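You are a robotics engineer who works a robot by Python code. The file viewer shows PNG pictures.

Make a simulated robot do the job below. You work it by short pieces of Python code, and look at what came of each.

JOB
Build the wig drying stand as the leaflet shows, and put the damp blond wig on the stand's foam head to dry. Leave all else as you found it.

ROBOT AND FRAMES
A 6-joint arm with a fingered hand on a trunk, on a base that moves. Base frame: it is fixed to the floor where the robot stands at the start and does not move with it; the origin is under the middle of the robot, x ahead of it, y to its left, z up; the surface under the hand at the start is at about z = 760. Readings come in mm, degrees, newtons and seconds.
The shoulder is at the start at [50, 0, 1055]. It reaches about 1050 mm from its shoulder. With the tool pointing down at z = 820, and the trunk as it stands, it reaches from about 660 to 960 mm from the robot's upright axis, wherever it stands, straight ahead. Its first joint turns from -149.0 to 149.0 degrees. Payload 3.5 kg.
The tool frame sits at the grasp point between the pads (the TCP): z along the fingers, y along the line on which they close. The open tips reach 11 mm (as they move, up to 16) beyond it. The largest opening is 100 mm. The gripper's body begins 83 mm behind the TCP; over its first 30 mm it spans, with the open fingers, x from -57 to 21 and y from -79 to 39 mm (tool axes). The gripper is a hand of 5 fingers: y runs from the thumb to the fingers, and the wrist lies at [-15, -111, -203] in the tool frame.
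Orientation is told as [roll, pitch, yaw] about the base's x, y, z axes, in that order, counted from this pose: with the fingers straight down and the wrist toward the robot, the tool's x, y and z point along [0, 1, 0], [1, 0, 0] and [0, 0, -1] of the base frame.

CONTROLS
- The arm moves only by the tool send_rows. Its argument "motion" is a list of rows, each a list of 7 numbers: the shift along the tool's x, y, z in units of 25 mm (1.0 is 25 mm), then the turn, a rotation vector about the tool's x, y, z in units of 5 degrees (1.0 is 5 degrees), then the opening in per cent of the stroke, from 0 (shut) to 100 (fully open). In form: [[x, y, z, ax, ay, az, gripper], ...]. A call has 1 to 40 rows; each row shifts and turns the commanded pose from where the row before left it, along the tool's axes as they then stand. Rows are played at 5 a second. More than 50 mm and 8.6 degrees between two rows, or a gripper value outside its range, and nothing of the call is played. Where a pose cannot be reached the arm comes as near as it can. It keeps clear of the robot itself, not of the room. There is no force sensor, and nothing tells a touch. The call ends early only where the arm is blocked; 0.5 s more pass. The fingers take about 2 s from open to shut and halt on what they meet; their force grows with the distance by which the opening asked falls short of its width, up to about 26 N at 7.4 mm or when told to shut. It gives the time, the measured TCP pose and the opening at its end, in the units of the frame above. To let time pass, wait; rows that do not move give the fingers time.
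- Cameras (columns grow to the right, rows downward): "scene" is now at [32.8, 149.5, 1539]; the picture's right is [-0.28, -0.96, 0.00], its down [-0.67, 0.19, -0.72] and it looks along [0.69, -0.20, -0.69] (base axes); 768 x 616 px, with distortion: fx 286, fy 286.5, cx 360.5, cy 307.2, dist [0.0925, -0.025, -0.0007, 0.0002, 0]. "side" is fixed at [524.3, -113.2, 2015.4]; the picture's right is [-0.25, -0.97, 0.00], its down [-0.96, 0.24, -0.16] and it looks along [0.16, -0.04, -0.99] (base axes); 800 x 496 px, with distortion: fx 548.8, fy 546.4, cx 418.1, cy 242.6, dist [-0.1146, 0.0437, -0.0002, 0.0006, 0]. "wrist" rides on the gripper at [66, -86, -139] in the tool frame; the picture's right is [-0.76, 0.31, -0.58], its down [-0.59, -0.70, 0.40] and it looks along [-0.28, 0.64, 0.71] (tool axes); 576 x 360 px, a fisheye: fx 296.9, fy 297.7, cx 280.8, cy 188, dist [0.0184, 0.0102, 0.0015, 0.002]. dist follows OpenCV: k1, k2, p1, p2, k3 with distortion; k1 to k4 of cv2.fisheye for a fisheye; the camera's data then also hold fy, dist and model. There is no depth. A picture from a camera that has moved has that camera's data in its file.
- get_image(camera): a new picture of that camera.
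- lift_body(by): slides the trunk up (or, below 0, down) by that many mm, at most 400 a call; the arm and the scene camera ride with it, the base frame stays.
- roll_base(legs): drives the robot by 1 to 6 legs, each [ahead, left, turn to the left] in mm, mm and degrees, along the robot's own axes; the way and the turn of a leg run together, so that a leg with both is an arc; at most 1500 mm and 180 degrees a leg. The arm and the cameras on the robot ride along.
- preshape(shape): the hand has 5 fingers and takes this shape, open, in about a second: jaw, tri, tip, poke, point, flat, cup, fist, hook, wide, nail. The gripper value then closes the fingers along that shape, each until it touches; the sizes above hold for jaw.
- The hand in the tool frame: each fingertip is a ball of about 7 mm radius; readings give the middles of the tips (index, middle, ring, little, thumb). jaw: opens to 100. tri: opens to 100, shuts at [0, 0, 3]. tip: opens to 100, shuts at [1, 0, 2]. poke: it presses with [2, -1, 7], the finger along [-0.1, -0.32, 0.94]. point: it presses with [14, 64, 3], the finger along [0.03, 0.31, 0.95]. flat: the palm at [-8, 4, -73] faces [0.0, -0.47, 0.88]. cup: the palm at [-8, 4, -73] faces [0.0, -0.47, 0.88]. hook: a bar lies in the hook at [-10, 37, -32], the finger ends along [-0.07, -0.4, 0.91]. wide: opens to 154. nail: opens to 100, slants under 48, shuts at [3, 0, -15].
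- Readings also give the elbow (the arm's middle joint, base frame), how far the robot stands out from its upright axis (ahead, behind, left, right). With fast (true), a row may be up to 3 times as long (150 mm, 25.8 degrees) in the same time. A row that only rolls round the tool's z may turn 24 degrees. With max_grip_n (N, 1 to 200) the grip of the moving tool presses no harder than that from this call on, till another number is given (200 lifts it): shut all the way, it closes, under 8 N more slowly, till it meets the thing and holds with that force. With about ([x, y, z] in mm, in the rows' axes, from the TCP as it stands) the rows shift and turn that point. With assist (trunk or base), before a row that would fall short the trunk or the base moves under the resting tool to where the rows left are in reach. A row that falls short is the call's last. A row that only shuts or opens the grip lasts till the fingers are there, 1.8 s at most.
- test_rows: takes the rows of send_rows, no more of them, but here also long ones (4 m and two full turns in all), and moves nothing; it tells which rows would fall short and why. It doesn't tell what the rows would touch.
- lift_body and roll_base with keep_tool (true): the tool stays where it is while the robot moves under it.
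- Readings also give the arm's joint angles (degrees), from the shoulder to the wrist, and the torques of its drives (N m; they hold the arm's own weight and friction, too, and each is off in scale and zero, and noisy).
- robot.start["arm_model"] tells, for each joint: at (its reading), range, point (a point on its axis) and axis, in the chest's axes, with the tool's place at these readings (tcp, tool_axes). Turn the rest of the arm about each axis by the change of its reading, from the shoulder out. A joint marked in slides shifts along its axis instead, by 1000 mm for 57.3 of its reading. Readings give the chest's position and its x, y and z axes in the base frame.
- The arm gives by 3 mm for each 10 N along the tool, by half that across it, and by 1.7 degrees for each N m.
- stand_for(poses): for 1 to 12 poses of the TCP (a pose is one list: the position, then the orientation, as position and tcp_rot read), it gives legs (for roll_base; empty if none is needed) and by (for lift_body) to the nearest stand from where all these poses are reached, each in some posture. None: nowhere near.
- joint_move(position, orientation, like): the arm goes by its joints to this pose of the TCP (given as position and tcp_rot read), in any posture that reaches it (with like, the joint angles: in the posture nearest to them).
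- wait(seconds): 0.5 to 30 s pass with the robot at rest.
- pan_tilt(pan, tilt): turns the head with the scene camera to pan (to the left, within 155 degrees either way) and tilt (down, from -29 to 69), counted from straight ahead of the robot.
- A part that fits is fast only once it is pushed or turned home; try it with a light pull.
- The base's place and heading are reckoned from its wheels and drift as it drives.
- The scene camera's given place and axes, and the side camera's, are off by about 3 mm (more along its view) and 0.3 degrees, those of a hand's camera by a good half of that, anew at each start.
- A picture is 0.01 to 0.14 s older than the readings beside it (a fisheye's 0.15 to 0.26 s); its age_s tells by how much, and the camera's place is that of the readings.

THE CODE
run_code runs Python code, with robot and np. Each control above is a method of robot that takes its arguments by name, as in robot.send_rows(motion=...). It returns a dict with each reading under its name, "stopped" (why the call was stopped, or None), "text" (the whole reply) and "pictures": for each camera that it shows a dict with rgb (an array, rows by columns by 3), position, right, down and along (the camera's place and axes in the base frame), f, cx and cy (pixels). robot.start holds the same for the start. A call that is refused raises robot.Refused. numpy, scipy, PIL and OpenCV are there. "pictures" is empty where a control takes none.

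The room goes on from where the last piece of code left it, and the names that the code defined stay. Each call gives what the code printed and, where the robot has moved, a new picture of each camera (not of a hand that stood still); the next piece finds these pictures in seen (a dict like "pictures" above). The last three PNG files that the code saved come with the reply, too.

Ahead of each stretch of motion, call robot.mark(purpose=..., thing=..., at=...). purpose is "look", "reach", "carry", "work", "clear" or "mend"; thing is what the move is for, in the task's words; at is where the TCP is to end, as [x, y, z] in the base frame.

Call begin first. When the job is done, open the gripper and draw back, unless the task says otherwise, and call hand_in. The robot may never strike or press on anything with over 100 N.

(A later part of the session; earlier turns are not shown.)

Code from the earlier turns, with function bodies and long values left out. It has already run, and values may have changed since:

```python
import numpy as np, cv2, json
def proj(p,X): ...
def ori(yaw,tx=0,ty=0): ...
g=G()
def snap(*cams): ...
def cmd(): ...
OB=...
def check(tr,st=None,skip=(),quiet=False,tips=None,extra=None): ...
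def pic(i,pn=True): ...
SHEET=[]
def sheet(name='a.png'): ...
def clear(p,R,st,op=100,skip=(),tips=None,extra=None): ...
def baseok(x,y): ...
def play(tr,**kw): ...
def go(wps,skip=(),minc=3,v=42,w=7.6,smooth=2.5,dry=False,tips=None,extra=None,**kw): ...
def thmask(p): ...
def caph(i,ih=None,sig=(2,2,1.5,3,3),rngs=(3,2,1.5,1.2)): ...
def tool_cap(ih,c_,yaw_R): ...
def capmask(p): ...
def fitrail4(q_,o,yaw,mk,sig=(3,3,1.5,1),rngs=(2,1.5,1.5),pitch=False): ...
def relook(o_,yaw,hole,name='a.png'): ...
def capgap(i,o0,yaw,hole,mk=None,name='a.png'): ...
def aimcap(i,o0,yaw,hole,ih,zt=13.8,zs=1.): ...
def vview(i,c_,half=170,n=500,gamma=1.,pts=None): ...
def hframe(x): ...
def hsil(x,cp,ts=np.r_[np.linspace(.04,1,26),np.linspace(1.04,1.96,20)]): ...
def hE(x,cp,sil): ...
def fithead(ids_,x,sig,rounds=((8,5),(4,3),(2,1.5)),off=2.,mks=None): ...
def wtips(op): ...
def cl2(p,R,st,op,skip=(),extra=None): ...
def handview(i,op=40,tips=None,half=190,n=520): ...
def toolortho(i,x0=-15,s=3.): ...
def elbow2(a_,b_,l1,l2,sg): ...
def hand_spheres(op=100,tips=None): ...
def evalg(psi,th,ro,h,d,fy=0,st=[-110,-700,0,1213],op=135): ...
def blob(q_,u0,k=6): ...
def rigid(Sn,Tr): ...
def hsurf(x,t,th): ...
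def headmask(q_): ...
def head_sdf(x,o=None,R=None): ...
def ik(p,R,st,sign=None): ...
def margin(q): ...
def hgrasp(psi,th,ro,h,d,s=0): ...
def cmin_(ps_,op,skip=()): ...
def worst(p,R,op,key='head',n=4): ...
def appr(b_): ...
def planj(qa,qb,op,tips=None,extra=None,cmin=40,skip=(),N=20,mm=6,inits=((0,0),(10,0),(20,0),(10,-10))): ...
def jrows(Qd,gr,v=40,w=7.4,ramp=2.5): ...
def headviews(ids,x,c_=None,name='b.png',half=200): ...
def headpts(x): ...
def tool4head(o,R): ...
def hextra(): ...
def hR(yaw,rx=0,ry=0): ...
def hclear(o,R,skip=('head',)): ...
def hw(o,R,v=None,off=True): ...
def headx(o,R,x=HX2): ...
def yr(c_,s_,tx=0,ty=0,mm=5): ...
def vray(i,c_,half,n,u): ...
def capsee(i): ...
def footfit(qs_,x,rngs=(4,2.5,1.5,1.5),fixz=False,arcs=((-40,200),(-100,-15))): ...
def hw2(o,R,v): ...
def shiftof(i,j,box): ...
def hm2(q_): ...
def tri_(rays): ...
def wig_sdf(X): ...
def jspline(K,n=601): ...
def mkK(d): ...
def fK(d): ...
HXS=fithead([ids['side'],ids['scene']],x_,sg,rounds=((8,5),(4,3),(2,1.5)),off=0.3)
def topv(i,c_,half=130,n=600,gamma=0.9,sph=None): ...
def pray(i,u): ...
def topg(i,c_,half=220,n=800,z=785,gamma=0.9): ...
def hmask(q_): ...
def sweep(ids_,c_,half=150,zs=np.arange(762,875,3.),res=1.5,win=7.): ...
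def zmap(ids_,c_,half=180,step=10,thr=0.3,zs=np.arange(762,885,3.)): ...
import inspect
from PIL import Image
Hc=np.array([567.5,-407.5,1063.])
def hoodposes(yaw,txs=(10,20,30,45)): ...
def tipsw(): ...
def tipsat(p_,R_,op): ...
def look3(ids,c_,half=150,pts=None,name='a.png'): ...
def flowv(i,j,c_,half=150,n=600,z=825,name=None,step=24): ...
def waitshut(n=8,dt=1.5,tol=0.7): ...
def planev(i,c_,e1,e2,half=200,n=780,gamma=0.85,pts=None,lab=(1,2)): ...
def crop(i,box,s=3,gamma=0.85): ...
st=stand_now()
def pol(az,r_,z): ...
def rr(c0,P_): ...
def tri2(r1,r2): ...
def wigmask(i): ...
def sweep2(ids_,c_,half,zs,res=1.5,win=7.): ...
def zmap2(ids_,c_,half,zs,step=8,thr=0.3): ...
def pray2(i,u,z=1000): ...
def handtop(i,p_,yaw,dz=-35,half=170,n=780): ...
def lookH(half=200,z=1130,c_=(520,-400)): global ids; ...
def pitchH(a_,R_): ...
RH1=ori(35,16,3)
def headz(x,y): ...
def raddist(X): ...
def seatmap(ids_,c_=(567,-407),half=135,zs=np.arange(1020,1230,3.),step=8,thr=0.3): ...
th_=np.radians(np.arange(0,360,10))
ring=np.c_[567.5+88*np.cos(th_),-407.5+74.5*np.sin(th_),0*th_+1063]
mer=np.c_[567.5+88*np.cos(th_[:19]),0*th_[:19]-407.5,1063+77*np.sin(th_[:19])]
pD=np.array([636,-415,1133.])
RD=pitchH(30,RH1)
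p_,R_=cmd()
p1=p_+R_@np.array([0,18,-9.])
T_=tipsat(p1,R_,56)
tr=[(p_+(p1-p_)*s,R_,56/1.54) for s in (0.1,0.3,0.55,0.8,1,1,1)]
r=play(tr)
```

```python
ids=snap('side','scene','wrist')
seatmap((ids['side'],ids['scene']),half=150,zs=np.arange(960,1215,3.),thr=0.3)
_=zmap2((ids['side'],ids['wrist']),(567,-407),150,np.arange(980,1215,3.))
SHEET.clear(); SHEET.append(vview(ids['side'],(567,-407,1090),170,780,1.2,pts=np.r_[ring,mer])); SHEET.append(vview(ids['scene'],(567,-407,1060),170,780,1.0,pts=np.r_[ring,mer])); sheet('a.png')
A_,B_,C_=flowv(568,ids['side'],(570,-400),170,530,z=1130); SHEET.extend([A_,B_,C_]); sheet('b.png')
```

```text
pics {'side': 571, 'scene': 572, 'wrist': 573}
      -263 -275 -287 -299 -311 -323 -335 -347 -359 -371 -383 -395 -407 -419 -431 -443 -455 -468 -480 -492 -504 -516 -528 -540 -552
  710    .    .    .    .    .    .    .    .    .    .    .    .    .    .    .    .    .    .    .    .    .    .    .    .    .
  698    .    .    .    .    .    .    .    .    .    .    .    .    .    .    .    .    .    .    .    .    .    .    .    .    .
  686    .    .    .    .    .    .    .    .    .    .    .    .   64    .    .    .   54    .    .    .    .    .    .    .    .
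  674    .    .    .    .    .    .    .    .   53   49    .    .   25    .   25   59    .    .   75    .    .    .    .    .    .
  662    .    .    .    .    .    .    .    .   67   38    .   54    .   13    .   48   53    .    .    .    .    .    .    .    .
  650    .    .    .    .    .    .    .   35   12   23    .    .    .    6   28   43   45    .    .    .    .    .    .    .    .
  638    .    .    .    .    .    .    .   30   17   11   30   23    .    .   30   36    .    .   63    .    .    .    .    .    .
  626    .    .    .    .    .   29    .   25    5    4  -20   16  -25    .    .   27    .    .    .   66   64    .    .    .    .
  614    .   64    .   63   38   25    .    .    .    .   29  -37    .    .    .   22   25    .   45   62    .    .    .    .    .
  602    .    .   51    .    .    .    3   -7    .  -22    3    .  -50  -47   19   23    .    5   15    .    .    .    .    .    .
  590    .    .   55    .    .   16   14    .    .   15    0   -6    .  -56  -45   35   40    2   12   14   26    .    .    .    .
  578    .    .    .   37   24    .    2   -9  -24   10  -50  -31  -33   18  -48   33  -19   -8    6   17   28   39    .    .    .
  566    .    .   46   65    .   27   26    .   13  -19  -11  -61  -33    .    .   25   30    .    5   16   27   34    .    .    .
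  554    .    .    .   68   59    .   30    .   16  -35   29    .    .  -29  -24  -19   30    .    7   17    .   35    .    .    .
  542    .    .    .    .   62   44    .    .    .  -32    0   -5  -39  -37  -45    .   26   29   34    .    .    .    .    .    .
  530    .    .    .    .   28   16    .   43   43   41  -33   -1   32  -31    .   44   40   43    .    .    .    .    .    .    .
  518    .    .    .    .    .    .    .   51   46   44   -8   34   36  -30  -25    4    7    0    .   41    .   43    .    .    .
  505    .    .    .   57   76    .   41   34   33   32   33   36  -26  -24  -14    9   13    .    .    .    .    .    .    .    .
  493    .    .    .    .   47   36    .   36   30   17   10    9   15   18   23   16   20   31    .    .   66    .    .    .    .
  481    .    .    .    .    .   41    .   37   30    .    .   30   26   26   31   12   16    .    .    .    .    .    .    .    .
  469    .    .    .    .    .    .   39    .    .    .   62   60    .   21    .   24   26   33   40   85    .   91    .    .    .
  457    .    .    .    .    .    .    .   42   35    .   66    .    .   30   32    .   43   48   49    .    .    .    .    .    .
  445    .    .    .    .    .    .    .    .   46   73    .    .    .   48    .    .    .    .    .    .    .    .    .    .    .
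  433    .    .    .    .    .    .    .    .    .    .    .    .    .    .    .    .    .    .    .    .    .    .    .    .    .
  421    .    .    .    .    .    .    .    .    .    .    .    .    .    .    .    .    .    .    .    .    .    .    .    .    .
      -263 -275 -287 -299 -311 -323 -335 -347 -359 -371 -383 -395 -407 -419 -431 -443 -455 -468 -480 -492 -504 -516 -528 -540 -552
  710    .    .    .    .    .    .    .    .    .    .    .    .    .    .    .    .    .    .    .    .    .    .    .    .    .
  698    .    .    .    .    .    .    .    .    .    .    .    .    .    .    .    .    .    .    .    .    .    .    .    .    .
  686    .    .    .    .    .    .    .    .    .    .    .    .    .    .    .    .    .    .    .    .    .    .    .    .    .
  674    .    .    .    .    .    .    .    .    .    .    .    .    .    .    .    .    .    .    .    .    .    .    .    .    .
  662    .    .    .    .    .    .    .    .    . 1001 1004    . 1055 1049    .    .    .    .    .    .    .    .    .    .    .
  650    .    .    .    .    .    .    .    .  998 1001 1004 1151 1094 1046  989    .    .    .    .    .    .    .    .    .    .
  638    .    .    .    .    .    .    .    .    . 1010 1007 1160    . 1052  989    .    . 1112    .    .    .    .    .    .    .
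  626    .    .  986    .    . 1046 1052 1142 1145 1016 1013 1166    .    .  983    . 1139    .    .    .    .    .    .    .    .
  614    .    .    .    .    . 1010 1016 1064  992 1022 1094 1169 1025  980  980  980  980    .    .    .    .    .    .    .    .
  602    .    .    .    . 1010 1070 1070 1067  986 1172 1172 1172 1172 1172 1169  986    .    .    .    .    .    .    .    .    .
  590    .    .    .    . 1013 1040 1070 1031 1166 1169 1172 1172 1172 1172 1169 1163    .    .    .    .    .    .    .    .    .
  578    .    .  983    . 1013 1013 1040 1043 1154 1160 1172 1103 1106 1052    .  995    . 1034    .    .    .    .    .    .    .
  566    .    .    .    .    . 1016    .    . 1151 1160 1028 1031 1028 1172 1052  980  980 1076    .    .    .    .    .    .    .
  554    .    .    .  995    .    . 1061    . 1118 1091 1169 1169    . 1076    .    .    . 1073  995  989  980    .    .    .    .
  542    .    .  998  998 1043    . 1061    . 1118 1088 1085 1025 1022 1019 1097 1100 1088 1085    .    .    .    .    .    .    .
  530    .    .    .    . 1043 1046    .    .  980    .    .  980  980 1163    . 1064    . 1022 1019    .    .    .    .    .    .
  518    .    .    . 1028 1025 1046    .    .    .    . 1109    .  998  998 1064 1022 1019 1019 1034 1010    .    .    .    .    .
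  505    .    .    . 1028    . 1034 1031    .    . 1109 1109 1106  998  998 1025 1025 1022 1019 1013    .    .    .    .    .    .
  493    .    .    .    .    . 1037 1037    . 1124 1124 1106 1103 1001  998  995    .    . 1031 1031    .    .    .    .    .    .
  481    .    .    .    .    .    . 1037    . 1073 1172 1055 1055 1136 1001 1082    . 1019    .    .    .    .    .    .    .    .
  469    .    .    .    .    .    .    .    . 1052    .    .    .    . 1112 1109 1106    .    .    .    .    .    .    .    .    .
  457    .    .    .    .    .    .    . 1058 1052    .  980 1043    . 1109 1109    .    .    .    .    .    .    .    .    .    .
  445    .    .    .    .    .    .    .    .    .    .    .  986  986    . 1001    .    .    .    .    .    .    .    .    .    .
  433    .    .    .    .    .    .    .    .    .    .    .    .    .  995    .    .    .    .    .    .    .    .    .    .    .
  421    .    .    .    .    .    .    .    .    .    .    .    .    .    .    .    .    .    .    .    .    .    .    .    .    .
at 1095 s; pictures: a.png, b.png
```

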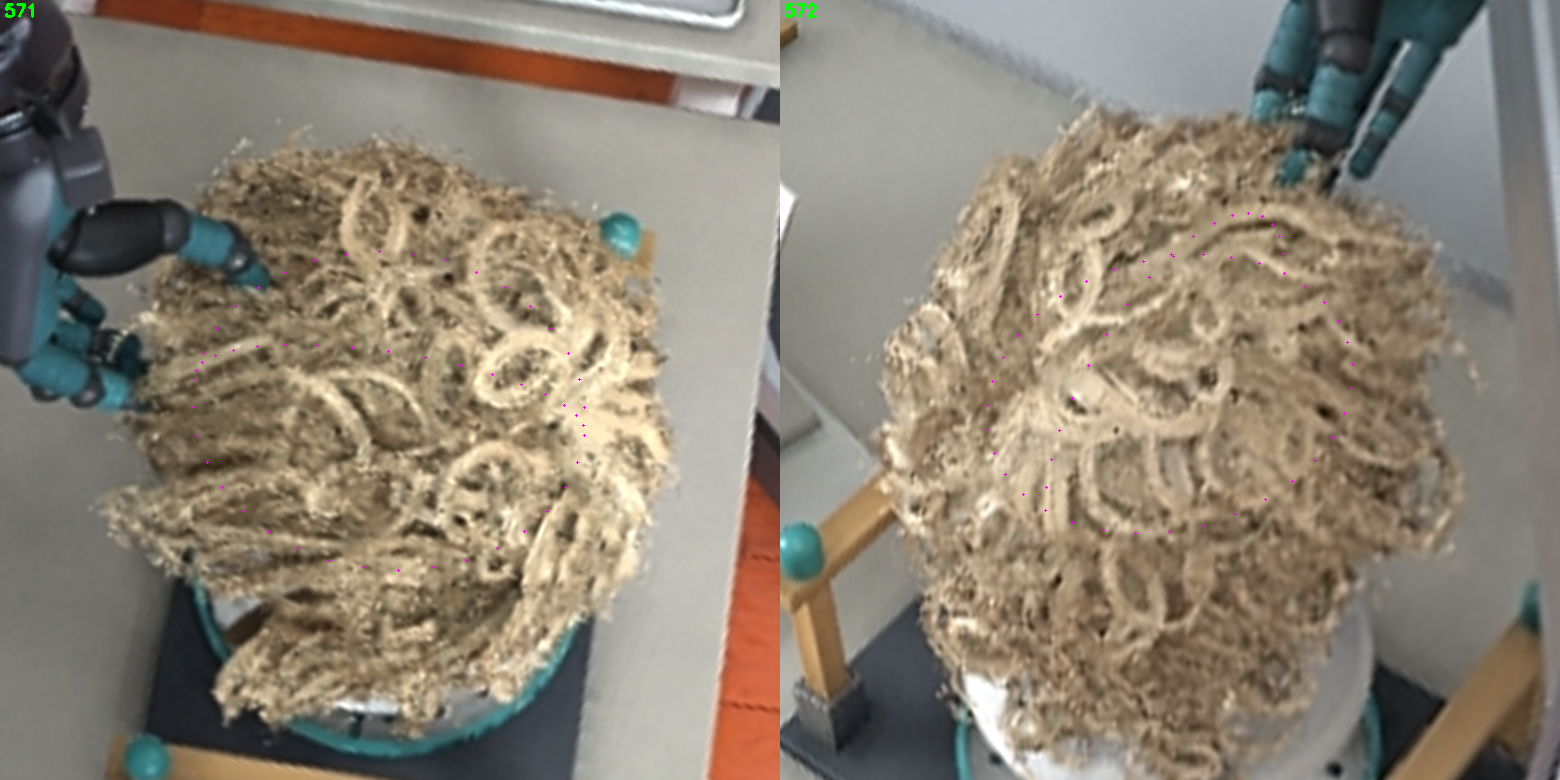

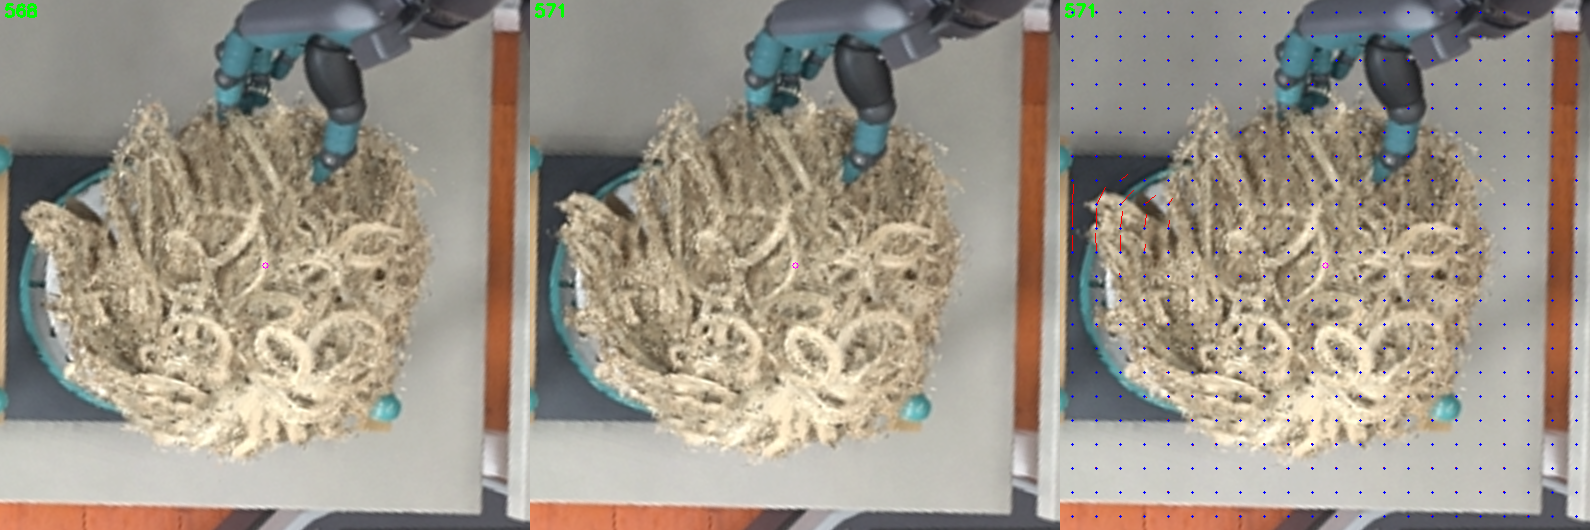

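```python
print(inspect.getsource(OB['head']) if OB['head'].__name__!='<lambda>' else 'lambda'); print(HXS)
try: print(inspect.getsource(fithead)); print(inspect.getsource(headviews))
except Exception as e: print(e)
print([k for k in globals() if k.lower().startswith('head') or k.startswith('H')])
for z in range(1140,960,-15):
    xs_=np.arange(560,720,1.); d=OB['head'](np.c_[xs_,0*xs_-407.5,0*xs_+z]); k=np.where(d<0)[0]; print(z, xs_[k[-1]] if len(k) else None, end=' | ')
```

```text
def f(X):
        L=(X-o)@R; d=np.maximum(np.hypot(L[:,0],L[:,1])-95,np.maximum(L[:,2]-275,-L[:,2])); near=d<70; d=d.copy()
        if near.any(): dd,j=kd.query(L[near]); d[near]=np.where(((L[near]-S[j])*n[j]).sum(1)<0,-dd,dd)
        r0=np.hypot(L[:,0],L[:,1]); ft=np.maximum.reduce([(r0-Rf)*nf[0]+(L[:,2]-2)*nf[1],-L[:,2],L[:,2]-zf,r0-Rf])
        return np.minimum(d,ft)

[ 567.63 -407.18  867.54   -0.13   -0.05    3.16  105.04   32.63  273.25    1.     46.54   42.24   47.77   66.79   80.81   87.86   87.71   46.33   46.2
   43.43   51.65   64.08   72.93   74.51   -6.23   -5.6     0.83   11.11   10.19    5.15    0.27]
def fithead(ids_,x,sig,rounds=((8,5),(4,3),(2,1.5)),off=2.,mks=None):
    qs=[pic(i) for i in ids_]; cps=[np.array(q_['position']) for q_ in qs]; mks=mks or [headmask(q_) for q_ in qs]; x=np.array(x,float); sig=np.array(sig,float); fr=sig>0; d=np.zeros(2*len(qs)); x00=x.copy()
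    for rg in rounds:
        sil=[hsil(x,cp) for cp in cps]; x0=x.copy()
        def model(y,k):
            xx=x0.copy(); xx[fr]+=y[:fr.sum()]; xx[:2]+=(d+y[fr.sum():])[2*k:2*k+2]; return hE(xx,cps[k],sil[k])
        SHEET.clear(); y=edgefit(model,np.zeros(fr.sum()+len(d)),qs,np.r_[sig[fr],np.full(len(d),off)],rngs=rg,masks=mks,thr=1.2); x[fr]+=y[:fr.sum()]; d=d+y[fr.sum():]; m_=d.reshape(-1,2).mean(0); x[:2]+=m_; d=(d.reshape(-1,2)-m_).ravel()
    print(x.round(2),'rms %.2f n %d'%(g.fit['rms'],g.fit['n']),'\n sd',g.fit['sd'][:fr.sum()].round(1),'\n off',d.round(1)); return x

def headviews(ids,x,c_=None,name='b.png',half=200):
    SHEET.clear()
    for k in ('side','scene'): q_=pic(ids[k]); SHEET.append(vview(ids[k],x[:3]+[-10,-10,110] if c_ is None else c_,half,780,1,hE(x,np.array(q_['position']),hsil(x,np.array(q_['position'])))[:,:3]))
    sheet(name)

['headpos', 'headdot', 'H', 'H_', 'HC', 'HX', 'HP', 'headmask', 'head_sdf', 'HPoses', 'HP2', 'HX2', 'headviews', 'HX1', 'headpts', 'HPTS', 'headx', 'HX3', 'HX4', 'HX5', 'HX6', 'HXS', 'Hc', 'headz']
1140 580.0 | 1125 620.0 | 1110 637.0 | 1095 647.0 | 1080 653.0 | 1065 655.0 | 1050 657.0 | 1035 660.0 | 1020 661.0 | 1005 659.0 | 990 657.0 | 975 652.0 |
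at 1095 s; pictures: none, as the robot has not moved
```

```python
from scipy.optimize import brentq
def hdir(phi,th): return np.array([np.sin(np.radians(th))*np.cos(np.radians(phi)),np.sin(np.radians(th))*np.sin(np.radians(phi)),np.cos(np.radians(th))])
def hsd(X): return OB['head'](np.atleast_2d(np.array(X,float)))
def hpt(phi,th,off):
    d=hdir(phi,th); return Hc+d*brentq(lambda r_:hsd(Hc+d*r_)[0]-off,55,190)
def jt(op): return np.array([[6,op/2+7,3.5],[-11,op/2+7,4.3],[-28,op/2+7.5,0.3],[-43,op/2+8,-12.5],[0,-op/2-7,3.3]])
print('now',hsd(tipsw()).round(0))
for S_ in ((45.9,-912.5),(50,-850),(42,-770),(60,-660)):
    s_=[S_[0],S_[1],0.7,1212]; print(S_,round(baseok(*S_)))
    for yaw,ty in ((-12,0),(-12,12),(-25,0),(-25,10),(-35,5)):
        print('   ',yaw,ty,[ (round(margin(ik(hpt(-12,th,off),ori(yaw,tx,ty),s_)[0]),1)) for th,off,tx in ((55,10,52),(50,14,48),(75,22,50),(100,25,50))], ik(hpt(-12,100,25),ori(yaw,50,ty),s_)[0].round(0))
```

```text
now [25. 26. 34. 51. 25.]
(45.9, -912.5) 45
    -12 0 [np.float64(6.6), np.float64(8.1), np.float64(4.2), np.float64(3.2)] [ -33.   93.    0.   18.    9. -102.   47.]
    -12 12 [np.float64(13.8), np.float64(15.4), np.float64(15.7), np.float64(14.5)] [-31.  93.   0.  17.  15. -95.  54.]
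    -25 0 [np.float64(9.0), np.float64(9.9), np.float64(9.9), np.float64(8.9)] [ -33.   93.    0.   17.   11. -100.   60.]
    -25 10 [np.float64(15.9), np.float64(16.8), np.float64(18.4), np.float64(19.6)] [-32.  93.   0.  16.  15. -93.  65.]
    -35 5 [np.float64(14.8), np.float64(15.1), np.float64(17.0), np.float64(19.3)] [-32.  93.   0.  16.  13. -95.  72.]
(50, -850) 23
    -12 0 [np.float64(5.4), np.float64(7.1), np.float64(8.5), np.float64(12.0)] [ -30.   93.    0.   16.    9. -103.   44.]
    -12 12 [np.float64(12.2), np.float64(14.0), np.float64(15.2), np.float64(18.7)] [-28.  93.   0.  15.  15. -96.  50.]
    -25 0 [np.float64(7.7), np.float64(8.7), np.float64(10.4), np.float64(14.0)] [ -29.   94.    0.   15.   11. -101.   56.]
    -25 10 [np.float64(14.3), np.float64(15.4), np.float64(17.0), np.float64(20.6)] [-28.  93.   0.  14.  15. -94.  61.]
    -35 5 [np.float64(13.2), np.float64(13.7), np.float64(15.7), np.float64(19.4)] [-28.  94.   0.  14.  13. -96.  68.]
(42, -770) 22
    -12 0 [np.float64(4.0), np.float64(5.8), np.float64(7.3), np.float64(11.0)] [ -24.   94.    0.   15.    8. -104.   38.]
    -12 12 [np.float64(10.1), np.float64(12.0), np.float64(13.3), np.float64(17.1)] [-21.  93.   0.  13.  15. -98.  44.]
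    -25 0 [np.float64(6.0), np.float64(7.3), np.float64(9.1), np.float64(12.8)] [ -23.   94.    0.   14.   10. -102.   50.]
    -25 10 [np.float64(12.1), np.float64(13.5), np.float64(15.1), np.float64(19.0)] [-21.  94.   0.  12.  15. -96.  55.]
    -35 5 [np.float64(11.2), np.float64(12.0), np.float64(14.0), np.float64(17.8)] [-22.  94.   0.  12.  13. -97.  62.]
(60, -660) 8
    -12 0 [np.float64(2.0), np.float64(4.0), np.float64(5.7), np.float64(9.8)] [ -16.   94.    0.   11.    6. -105.   30.]
    -12 12 [np.float64(7.0), np.float64(9.0), np.float64(10.6), np.float64(14.7)] [ -13.   94.    0.   10.   14. -100.   36.]
    -25 0 [np.float64(3.6), np.float64(5.1), np.float64(7.1), np.float64(11.2)] [ -15.   94.    0.   11.    9. -104.   42.]
    -25 10 [np.float64(8.9), np.float64(10.5), np.float64(12.4), np.float64(16.6)] [-13.  94.   0.   9.  14. -98.  47.]
    -35 5 [np.float64(8.1), np.float64(9.2), np.float64(11.5), np.float64(15.7)] [-13.  94.   0.   9.  12. -99.  54.]
at 1095 s; pictures: none, as the robot has not moved
```

```python
from scipy.optimize import least_squares
def polar(X):
    d=np.array(X)-Hc; return round(np.degrees(np.arctan2(d[1],d[0]))),round(np.degrees(np.arctan2(np.hypot(d[0],d[1]),d[2]))),round(float(hsd(X)[0]))
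def pinchpose(phi,thT,offT,thF,offF,yaw=-14,ty=7):
    T0=hpt(phi,thT,offT)
    def pose(x):
        R_=ori(yaw,x[0],ty); J=jt(x[1]); p_=T0-R_@J[4]; return p_,R_,p_+J@R_.T
    def res(x):
        p_,R_,T_=pose(x); d=T_[1]-Hc; return [np.degrees(np.arctan2(np.hypot(d[0],d[1]),d[2]))-thF,hsd(T_[:3]).min()-offF]
    x=least_squares(res,[55,50],diff_step=0.02).x; p_,R_,T_=pose(x)
    print(p_.round(0),'tx %.0f op %.0f'%tuple(x),[polar(t_) for t_ in T_],'m %.0f'%margin(ik(p_,R_,st)[0]),'cl %.0f'%clear(p_,R_,st,x[1],('wig',),jt(x[1]))['head']); return p_,R_,x[1]
PP=[pinchpose(-9,36,25,84,25),pinchpose(-9,32,20,79,11),pinchpose(-9,31,16,67,11),pinchpose(-9,32,15,56,11),pinchpose(-9,43,16,53,12)]
```

```text
[ 656. -424. 1114.] tx 55 op 74 [(-8, 83, 27), (-17, 84, 25), (-25, 84, 31), (-32, 82, 46), (-9, 36, 25)] m 9 cl 17
[ 644. -422. 1117.] tx 56 op 64 [(-8, 78, 13), (-18, 79, 11), (-28, 79, 18), (-35, 78, 34), (-9, 32, 20)] m 9 cl 4
[ 638. -421. 1126.] tx 47 op 45 [(-7, 67, 13), (-18, 67, 11), (-29, 68, 18), (-36, 67, 34), (-9, 31, 16)] m 13 cl 3
[ 633. -420. 1133.] tx 42 op 25 [(-7, 56, 13), (-19, 56, 11), (-31, 57, 17), (-39, 57, 34), (-9, 32, 15)] m 15 cl 3
[ 641. -420. 1130.] tx 51 op 3 [(-5, 53, 14), (-18, 53, 12), (-30, 54, 18), (-38, 56, 34), (-9, 43, 16)] m 11 cl 4
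at 1095 s; pictures: none, as the robot has not moved
```

```python
PP=[pinchpose(-6,36,26,84,25,-12,12),pinchpose(-6,32,20,79,11,-12,12),pinchpose(-6,31,16,67,11,-12,12),pinchpose(-6,32,15,56,11,-12,12),pinchpose(-6,43,16,53,12,-12,12)]
robot.mark(purpose='mend',thing='wig',at=[float(v) for v in PP[4][0].round(0)])
p_,R_=cmd()
W_=[(np.array([661,-413,1124.]),ori(12,47,17),68/1.54,10),(PP[0][0],PP[0][1],PP[0][2]/1.54,10),(PP[1][0],PP[1][1],PP[1][2]/1.54,5)]
tr=go(W_,skip=('wig',),dry=True,w=6)
for p1,R1,g1 in tr: print(p1.round(0),round(g1*1.54),hsd(p1+jt(g1*1.54)@R1.T).round(0))
```

```text
[ 657. -421. 1115.] tx 55 op 75 [(-6, 83, 28), (-14, 84, 25), (-23, 84, 29), (-30, 83, 43), (-6, 36, 26)] m 12 cl 17
[ 645. -419. 1118.] tx 55 op 65 [(-5, 78, 14), (-15, 79, 11), (-25, 79, 16), (-33, 78, 31), (-6, 32, 20)] m 12 cl 3
[ 639. -418. 1126.] tx 46 op 45 [(-5, 66, 14), (-15, 67, 11), (-26, 68, 16), (-35, 67, 31), (-6, 31, 16)] m 17 cl 4
[ 634. -417. 1133.] tx 41 op 25 [(-4, 56, 15), (-16, 56, 11), (-28, 57, 16), (-37, 58, 31), (-6, 32, 15)] m 19 cl 3
[ 642. -417. 1131.] tx 46 op 3 [(-3, 53, 16), (-15, 53, 12), (-27, 54, 16), (-37, 56, 31), (-6, 43, 16)] m 16 cl 5
rows 15 margin 7.1 jump 6 qmin [ -34.   98.    0.   16.   17. -103.   10.] qmax [-32.  99.   0.  18.  22. -99.  58.] {'head': 4}
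[ 653. -404. 1128.] 56 [27. 27. 35. 51. 26.]
[ 654. -405. 1128.] 58 [27. 28. 35. 52. 26.]
[ 655. -407. 1127.] 60 [29. 29. 36. 53. 27.]
[ 657. -409. 1126.] 62 [30. 30. 37. 53. 27.]
[ 659. -411. 1125.] 65 [32. 32. 38. 54. 28.]
[ 660. -412. 1124.] 67 [33. 32. 39. 54. 28.]
[ 660. -414. 1122.] 69 [33. 32. 38. 53. 28.]
[ 659. -416. 1120.] 71 [32. 30. 35. 50. 27.]
[ 658. -418. 1118.] 73 [30. 27. 32. 47. 27.]
[ 656. -420. 1116.] 75 [28. 25. 29. 43. 26.]
[ 653. -420. 1116.] 71 [23. 20. 25. 39. 24.]
[ 649. -419. 1117.] 68 [18. 15. 20. 35. 22.]
[ 646. -419. 1117.] 65 [15. 12. 17. 32. 20.]
[ 645. -419. 1118.] 65 [14. 11. 16. 31. 20.]
[ 645. -419. 1118.] 65 [14. 11. 16. 31. 20.]
at 1095 s; pictures: none, as the robot has not moved
```

```python
r=go(W_,skip=('wig',),w=6,minc=1); print(r['fingertips'],[polar(t_) for t_ in tipsw()])
lookH(c_=(590,-400),half=170)
```

```text
rows 15 margin 7.1 jump 6 qmin [ -34.   98.    0.   16.   17. -103.   10.] qmax [-32.  99.   0.  18.  22. -99.  58.] {'head': 4}
t 1098.7 at [ 644.1 -419.9 1117.8] err [-0.6 -1.   0.2] rerr [0.13 0.08 0.04] w 65.8 F [ 0.  -0.1  0.4] t6 -0.02
[[6.1, 38.8, 3.1], [-10.9, 39.1, 3.4], [-27.5, 40.4, -0.3], [-43.2, 40.9, -13.9], [-0.3, -40.2, 2.5]] [(-6, 78, 14), (-16, 78, 11), (-26, 79, 16), (-34, 78, 33), (-8, 31, 21)]
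pics {'side': 574, 'scene': 575, 'wrist': 576}
[[666.0, -418.0, 1085.0], [659.0, -433.0, 1082.0], [656.0, -450.0, 1081.0], [661.0, -470.0, 1087.0], [620.0, -415.0, 1150.0]]
at 1099 s; pictures: scene, wrist, side, a.png, b.png
```

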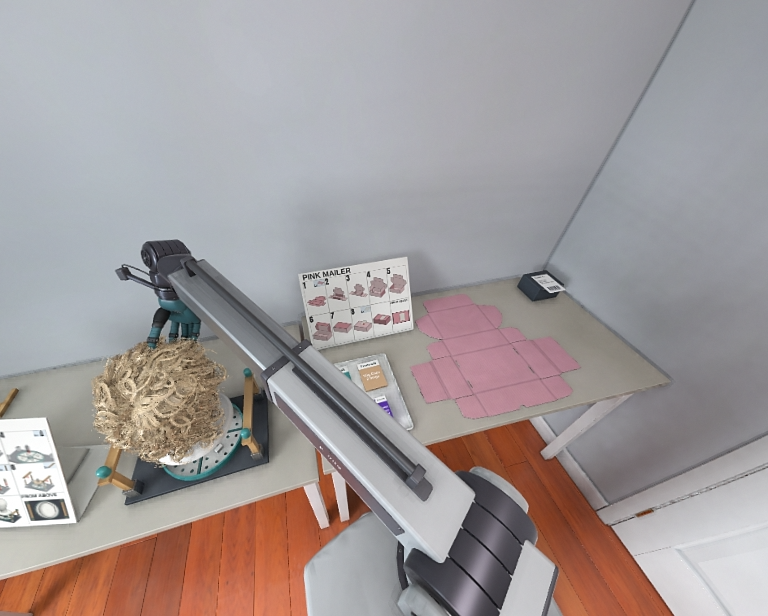

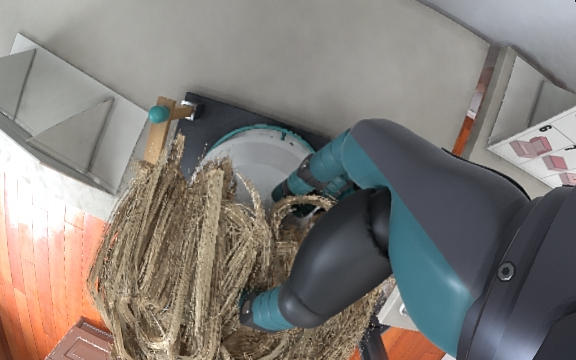

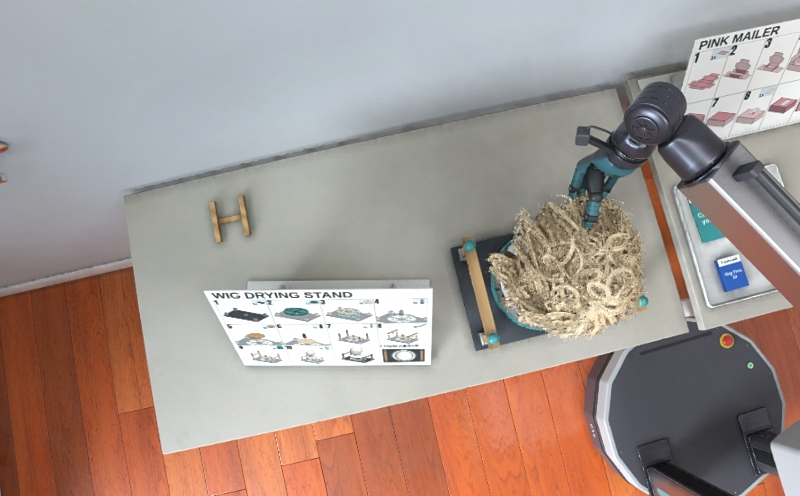

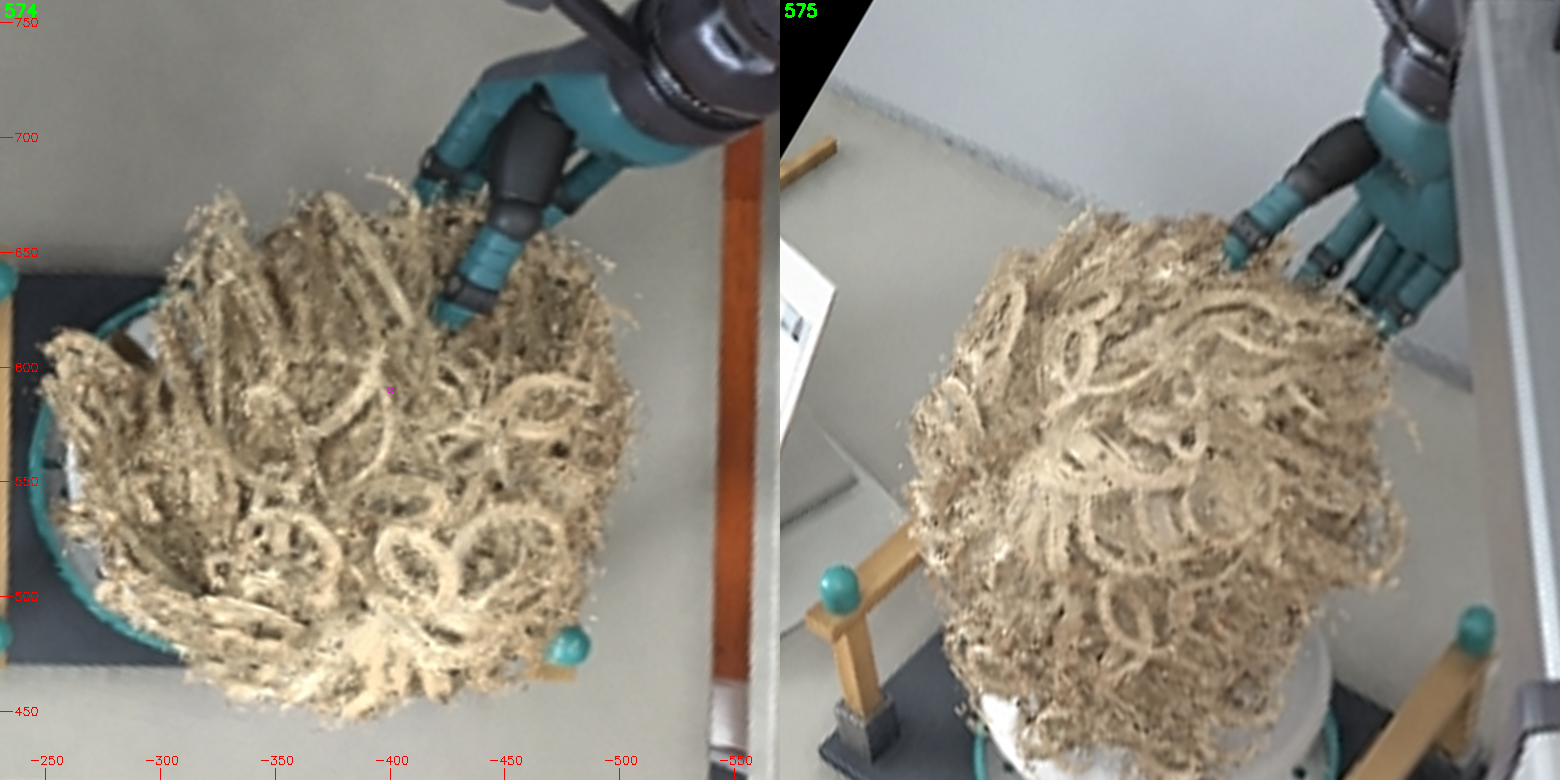

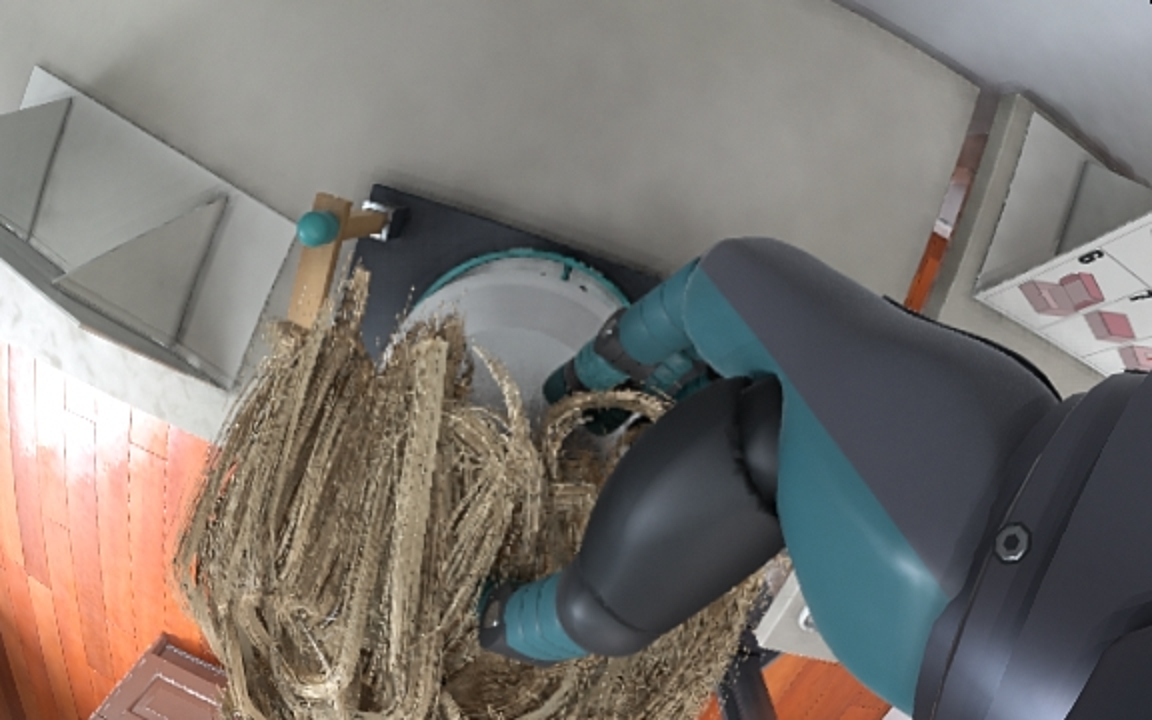

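```python
def wristov(i,box=(180,120,400,360),s=4,offs=(4,),phis=(-15,0,15),ths=range(30,91,10),gamma=0.8):
    im=np.ascontiguousarray(crop(i,box,s,gamma)); q_=pic(i)
    for off,col in zip(offs,((255,0,255),(0,255,0))):
        for ph in phis:
            for th in ths:
                u=(np.ravel(proj(q_,hpt(ph,th,off)[None]))-box[:2]+0.5)*s; cv2.circle(im,(int(u[0]),int(u[1])),3,col,-1)
                if ph==phis[-1]: cv2.putText(im,str(th),(int(u[0])-26,int(u[1])+4),0,0.5,col,1)
    return im
Image.fromarray(np.hstack([wristov(576,(200,130,390,360),4,offs=()),wristov(576,(200,130,390,360),4,offs=(4,20))])).save('a.png')
```

```text
at 1099 s; pictures: a.png
```

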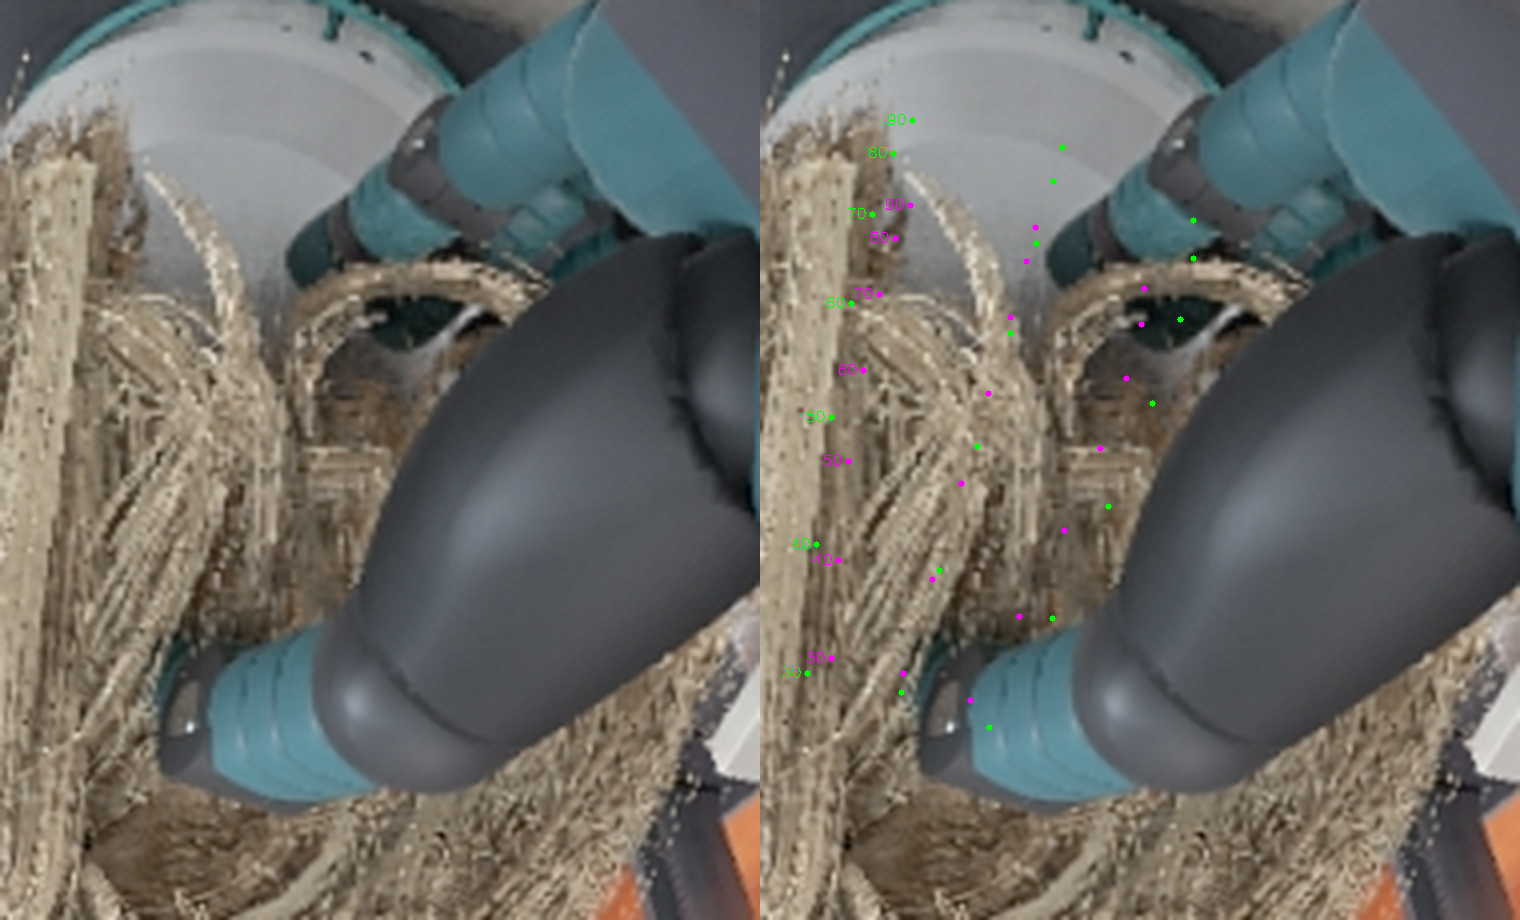

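```python
W_=[(PP[2][0],PP[2][1],PP[2][2]/1.54,3),(PP[3][0],PP[3][1],PP[3][2]/1.54,3)]
tr=go(W_,skip=('wig',),dry=True,w=2.5)
for p1,R1,g1 in tr: print(p1.round(0),round(g1*1.54),hsd(p1+jt(g1*1.54)@R1.T).round(0))
r=play(tr); print(r['fingertips'],[polar(t_) for t_ in tipsw()])
lookH(c_=(590,-400),half=170)
A_,B_,C_=flowv(574,ids['side'],(570,-400),170,530,z=1130); SHEET.extend([A_,B_,C_]); sheet('c.png')
```

```text
rows 11 margin 12.2 jump 2 qmin [ -36.   98.    0.   14.    8. -103.   58.] qmax [-33. 101.   0.  16.  19. -96.  58.] {'head': 4}
[ 644. -419. 1118.] 65 [14. 11. 16. 31. 20.]
[ 644. -419. 1119.] 61 [14. 11. 16. 31. 19.]
[ 642. -419. 1121.] 57 [14. 11. 16. 31. 18.]
[ 641. -418. 1123.] 52 [14. 11. 16. 31. 17.]
[ 640. -418. 1125.] 47 [14. 11. 16. 31. 16.]
[ 638. -418. 1127.] 42 [14. 11. 16. 31. 16.]
[ 637. -418. 1130.] 36 [14. 11. 15. 31. 15.]
[ 635. -417. 1132.] 30 [14. 11. 15. 31. 15.]
[ 635. -417. 1133.] 25 [15. 11. 15. 31. 15.]
[ 634. -417. 1133.] 25 [15. 11. 16. 31. 15.]
[ 634. -417. 1133.] 25 [15. 11. 16. 31. 15.]
t 1101.4 at [ 634.5 -417.8 1133.8] err [ 0.3 -0.8  0.3] rerr [0.25 0.09 0.11] w 25.2 F [-0.1 -0.2  0.3] t6 0.03
[[6.0, 19.7, 4.7], [-10.8, 20.3, 4.5], [-27.9, 20.1, -0.5], [-41.8, 22.3, -10.2], [-0.2, -19.9, 2.5]] [(-4, 56, 14), (-16, 56, 11), (-28, 57, 17), (-37, 59, 29), (-7, 32, 16)]
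pics {'side': 577, 'scene': 578, 'wrist': 579}
[[648.0, -414.0, 1118.0], [643.0, -429.0, 1115.0], [640.0, -447.0, 1117.0], [643.0, -463.0, 1120.0], [618.0, -414.0, 1145.0]]
at 1102 s; pictures: scene, wrist, side, a.png, b.png, c.png
```

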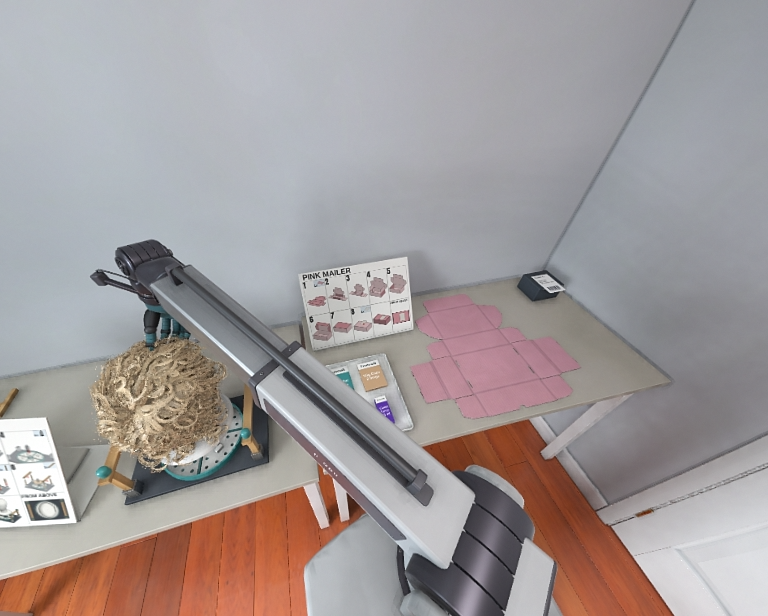

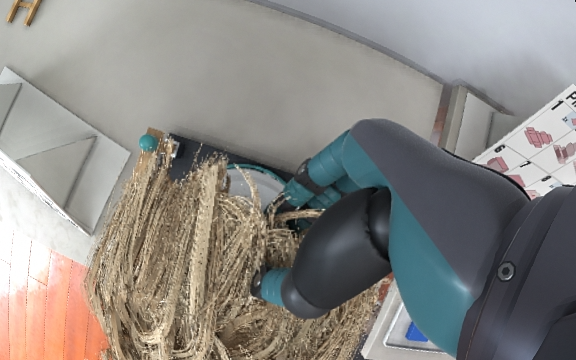

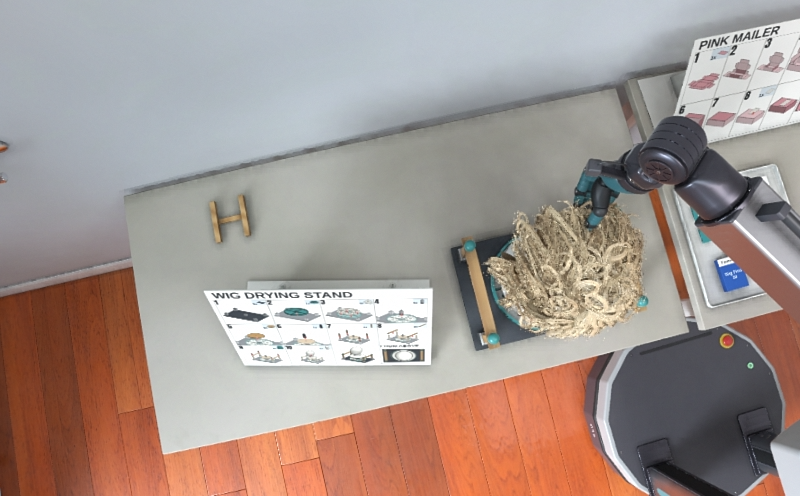

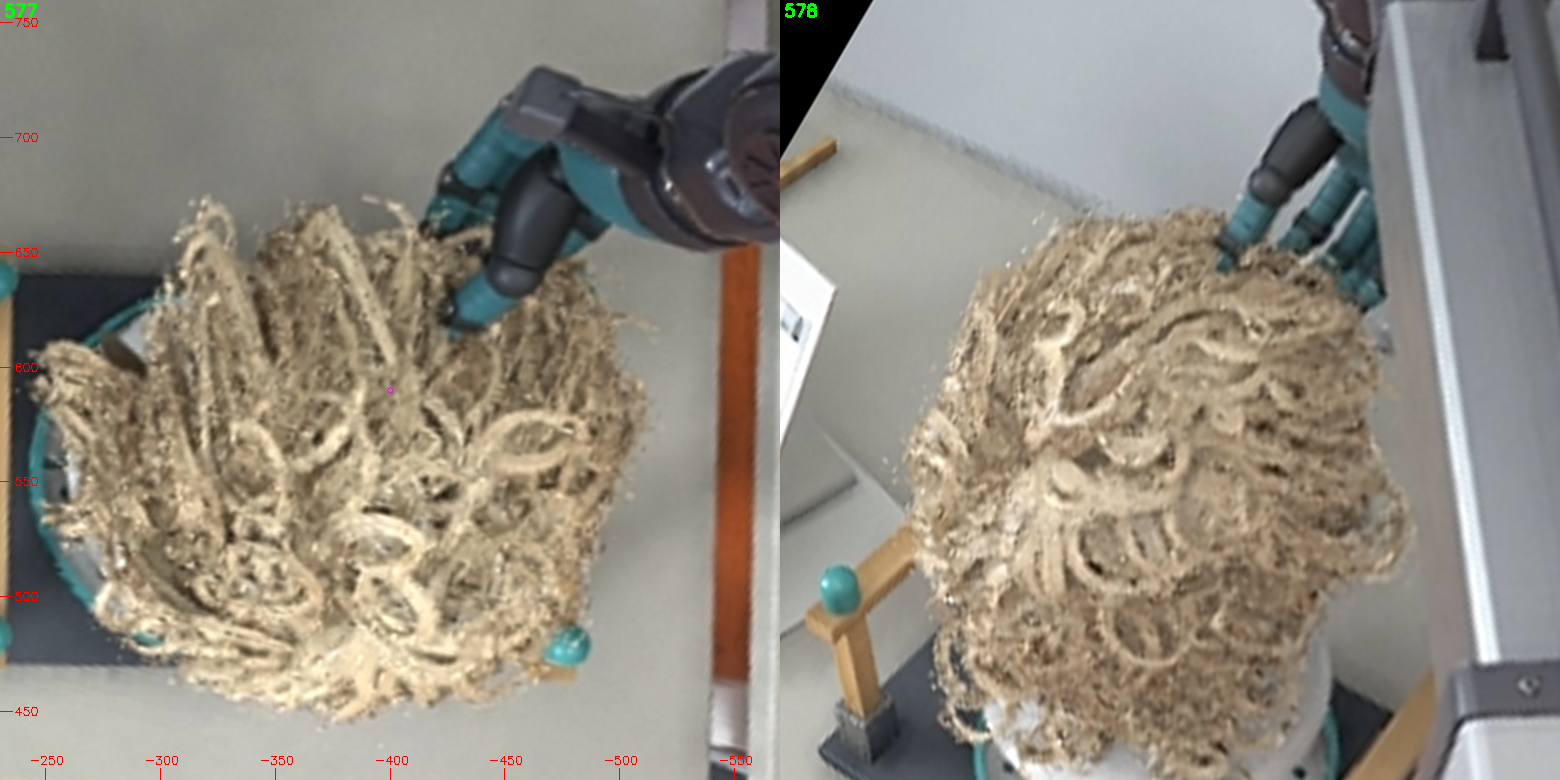

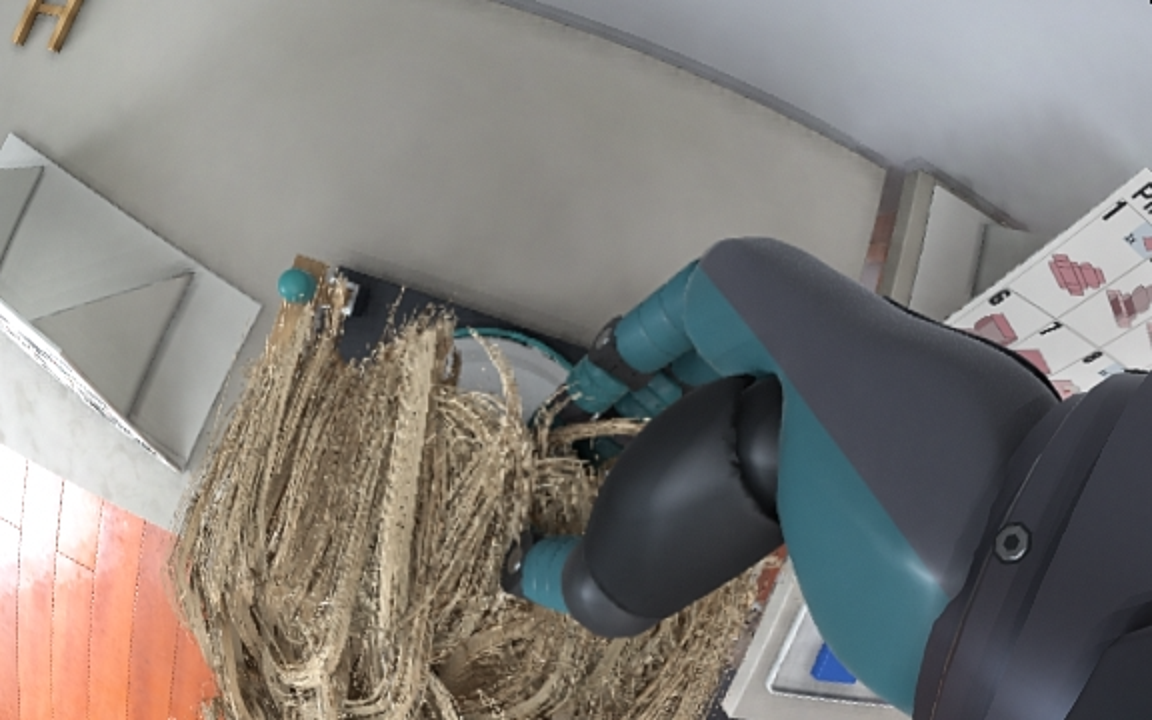

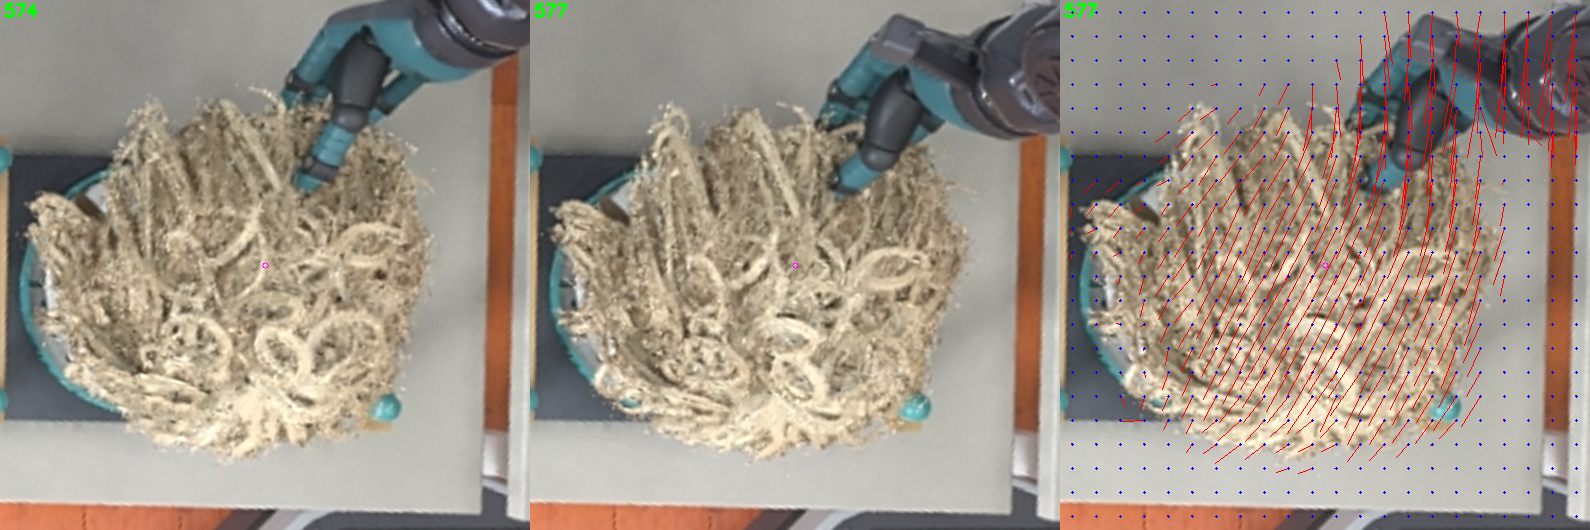

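```python
def thumbpose(phi,th,off,tx,op=34,yaw=-12,ty=12,J=None):
    R_=ori(yaw,tx,ty); J=jt(op) if J is None else J; p_=hpt(phi,th,off)-R_@J[4]; return p_,R_,op/1.54
def show(P_): print(P_[0].round(0),[polar(t_) for t_ in P_[0]+jt(P_[2]*1.54)@P_[1].T],'m %.0f'%margin(ik(P_[0],P_[1],st)[0]))
for th,tx in ((26,18),(26,24),(45,36),(65,48),(85,58)): show(thumbpose(-9,th,11,tx))
```

```text
[ 630. -419. 1140.] [(-7, 52, 26), (-18, 53, 23), (-29, 54, 28), (-38, 54, 42), (-9, 26, 11)] m 31
[ 629. -419. 1137.] [(-7, 53, 21), (-18, 55, 18), (-29, 56, 23), (-38, 55, 38), (-9, 26, 11)] m 28
[ 653. -423. 1117.] [(-7, 70, 26), (-16, 71, 24), (-25, 72, 28), (-33, 70, 42), (-9, 45, 11)] m 23
[ 672. -426. 1088.] [(-7, 87, 33), (-15, 89, 31), (-23, 89, 35), (-30, 86, 48), (-9, 65, 11)] m 16
[ 679. -427. 1053.] [(-7, 104, 32), (-15, 106, 29), (-23, 106, 34), (-29, 102, 48), (-9, 85, 11)] m 7
at 1102 s; pictures: none, as the robot has not moved
```

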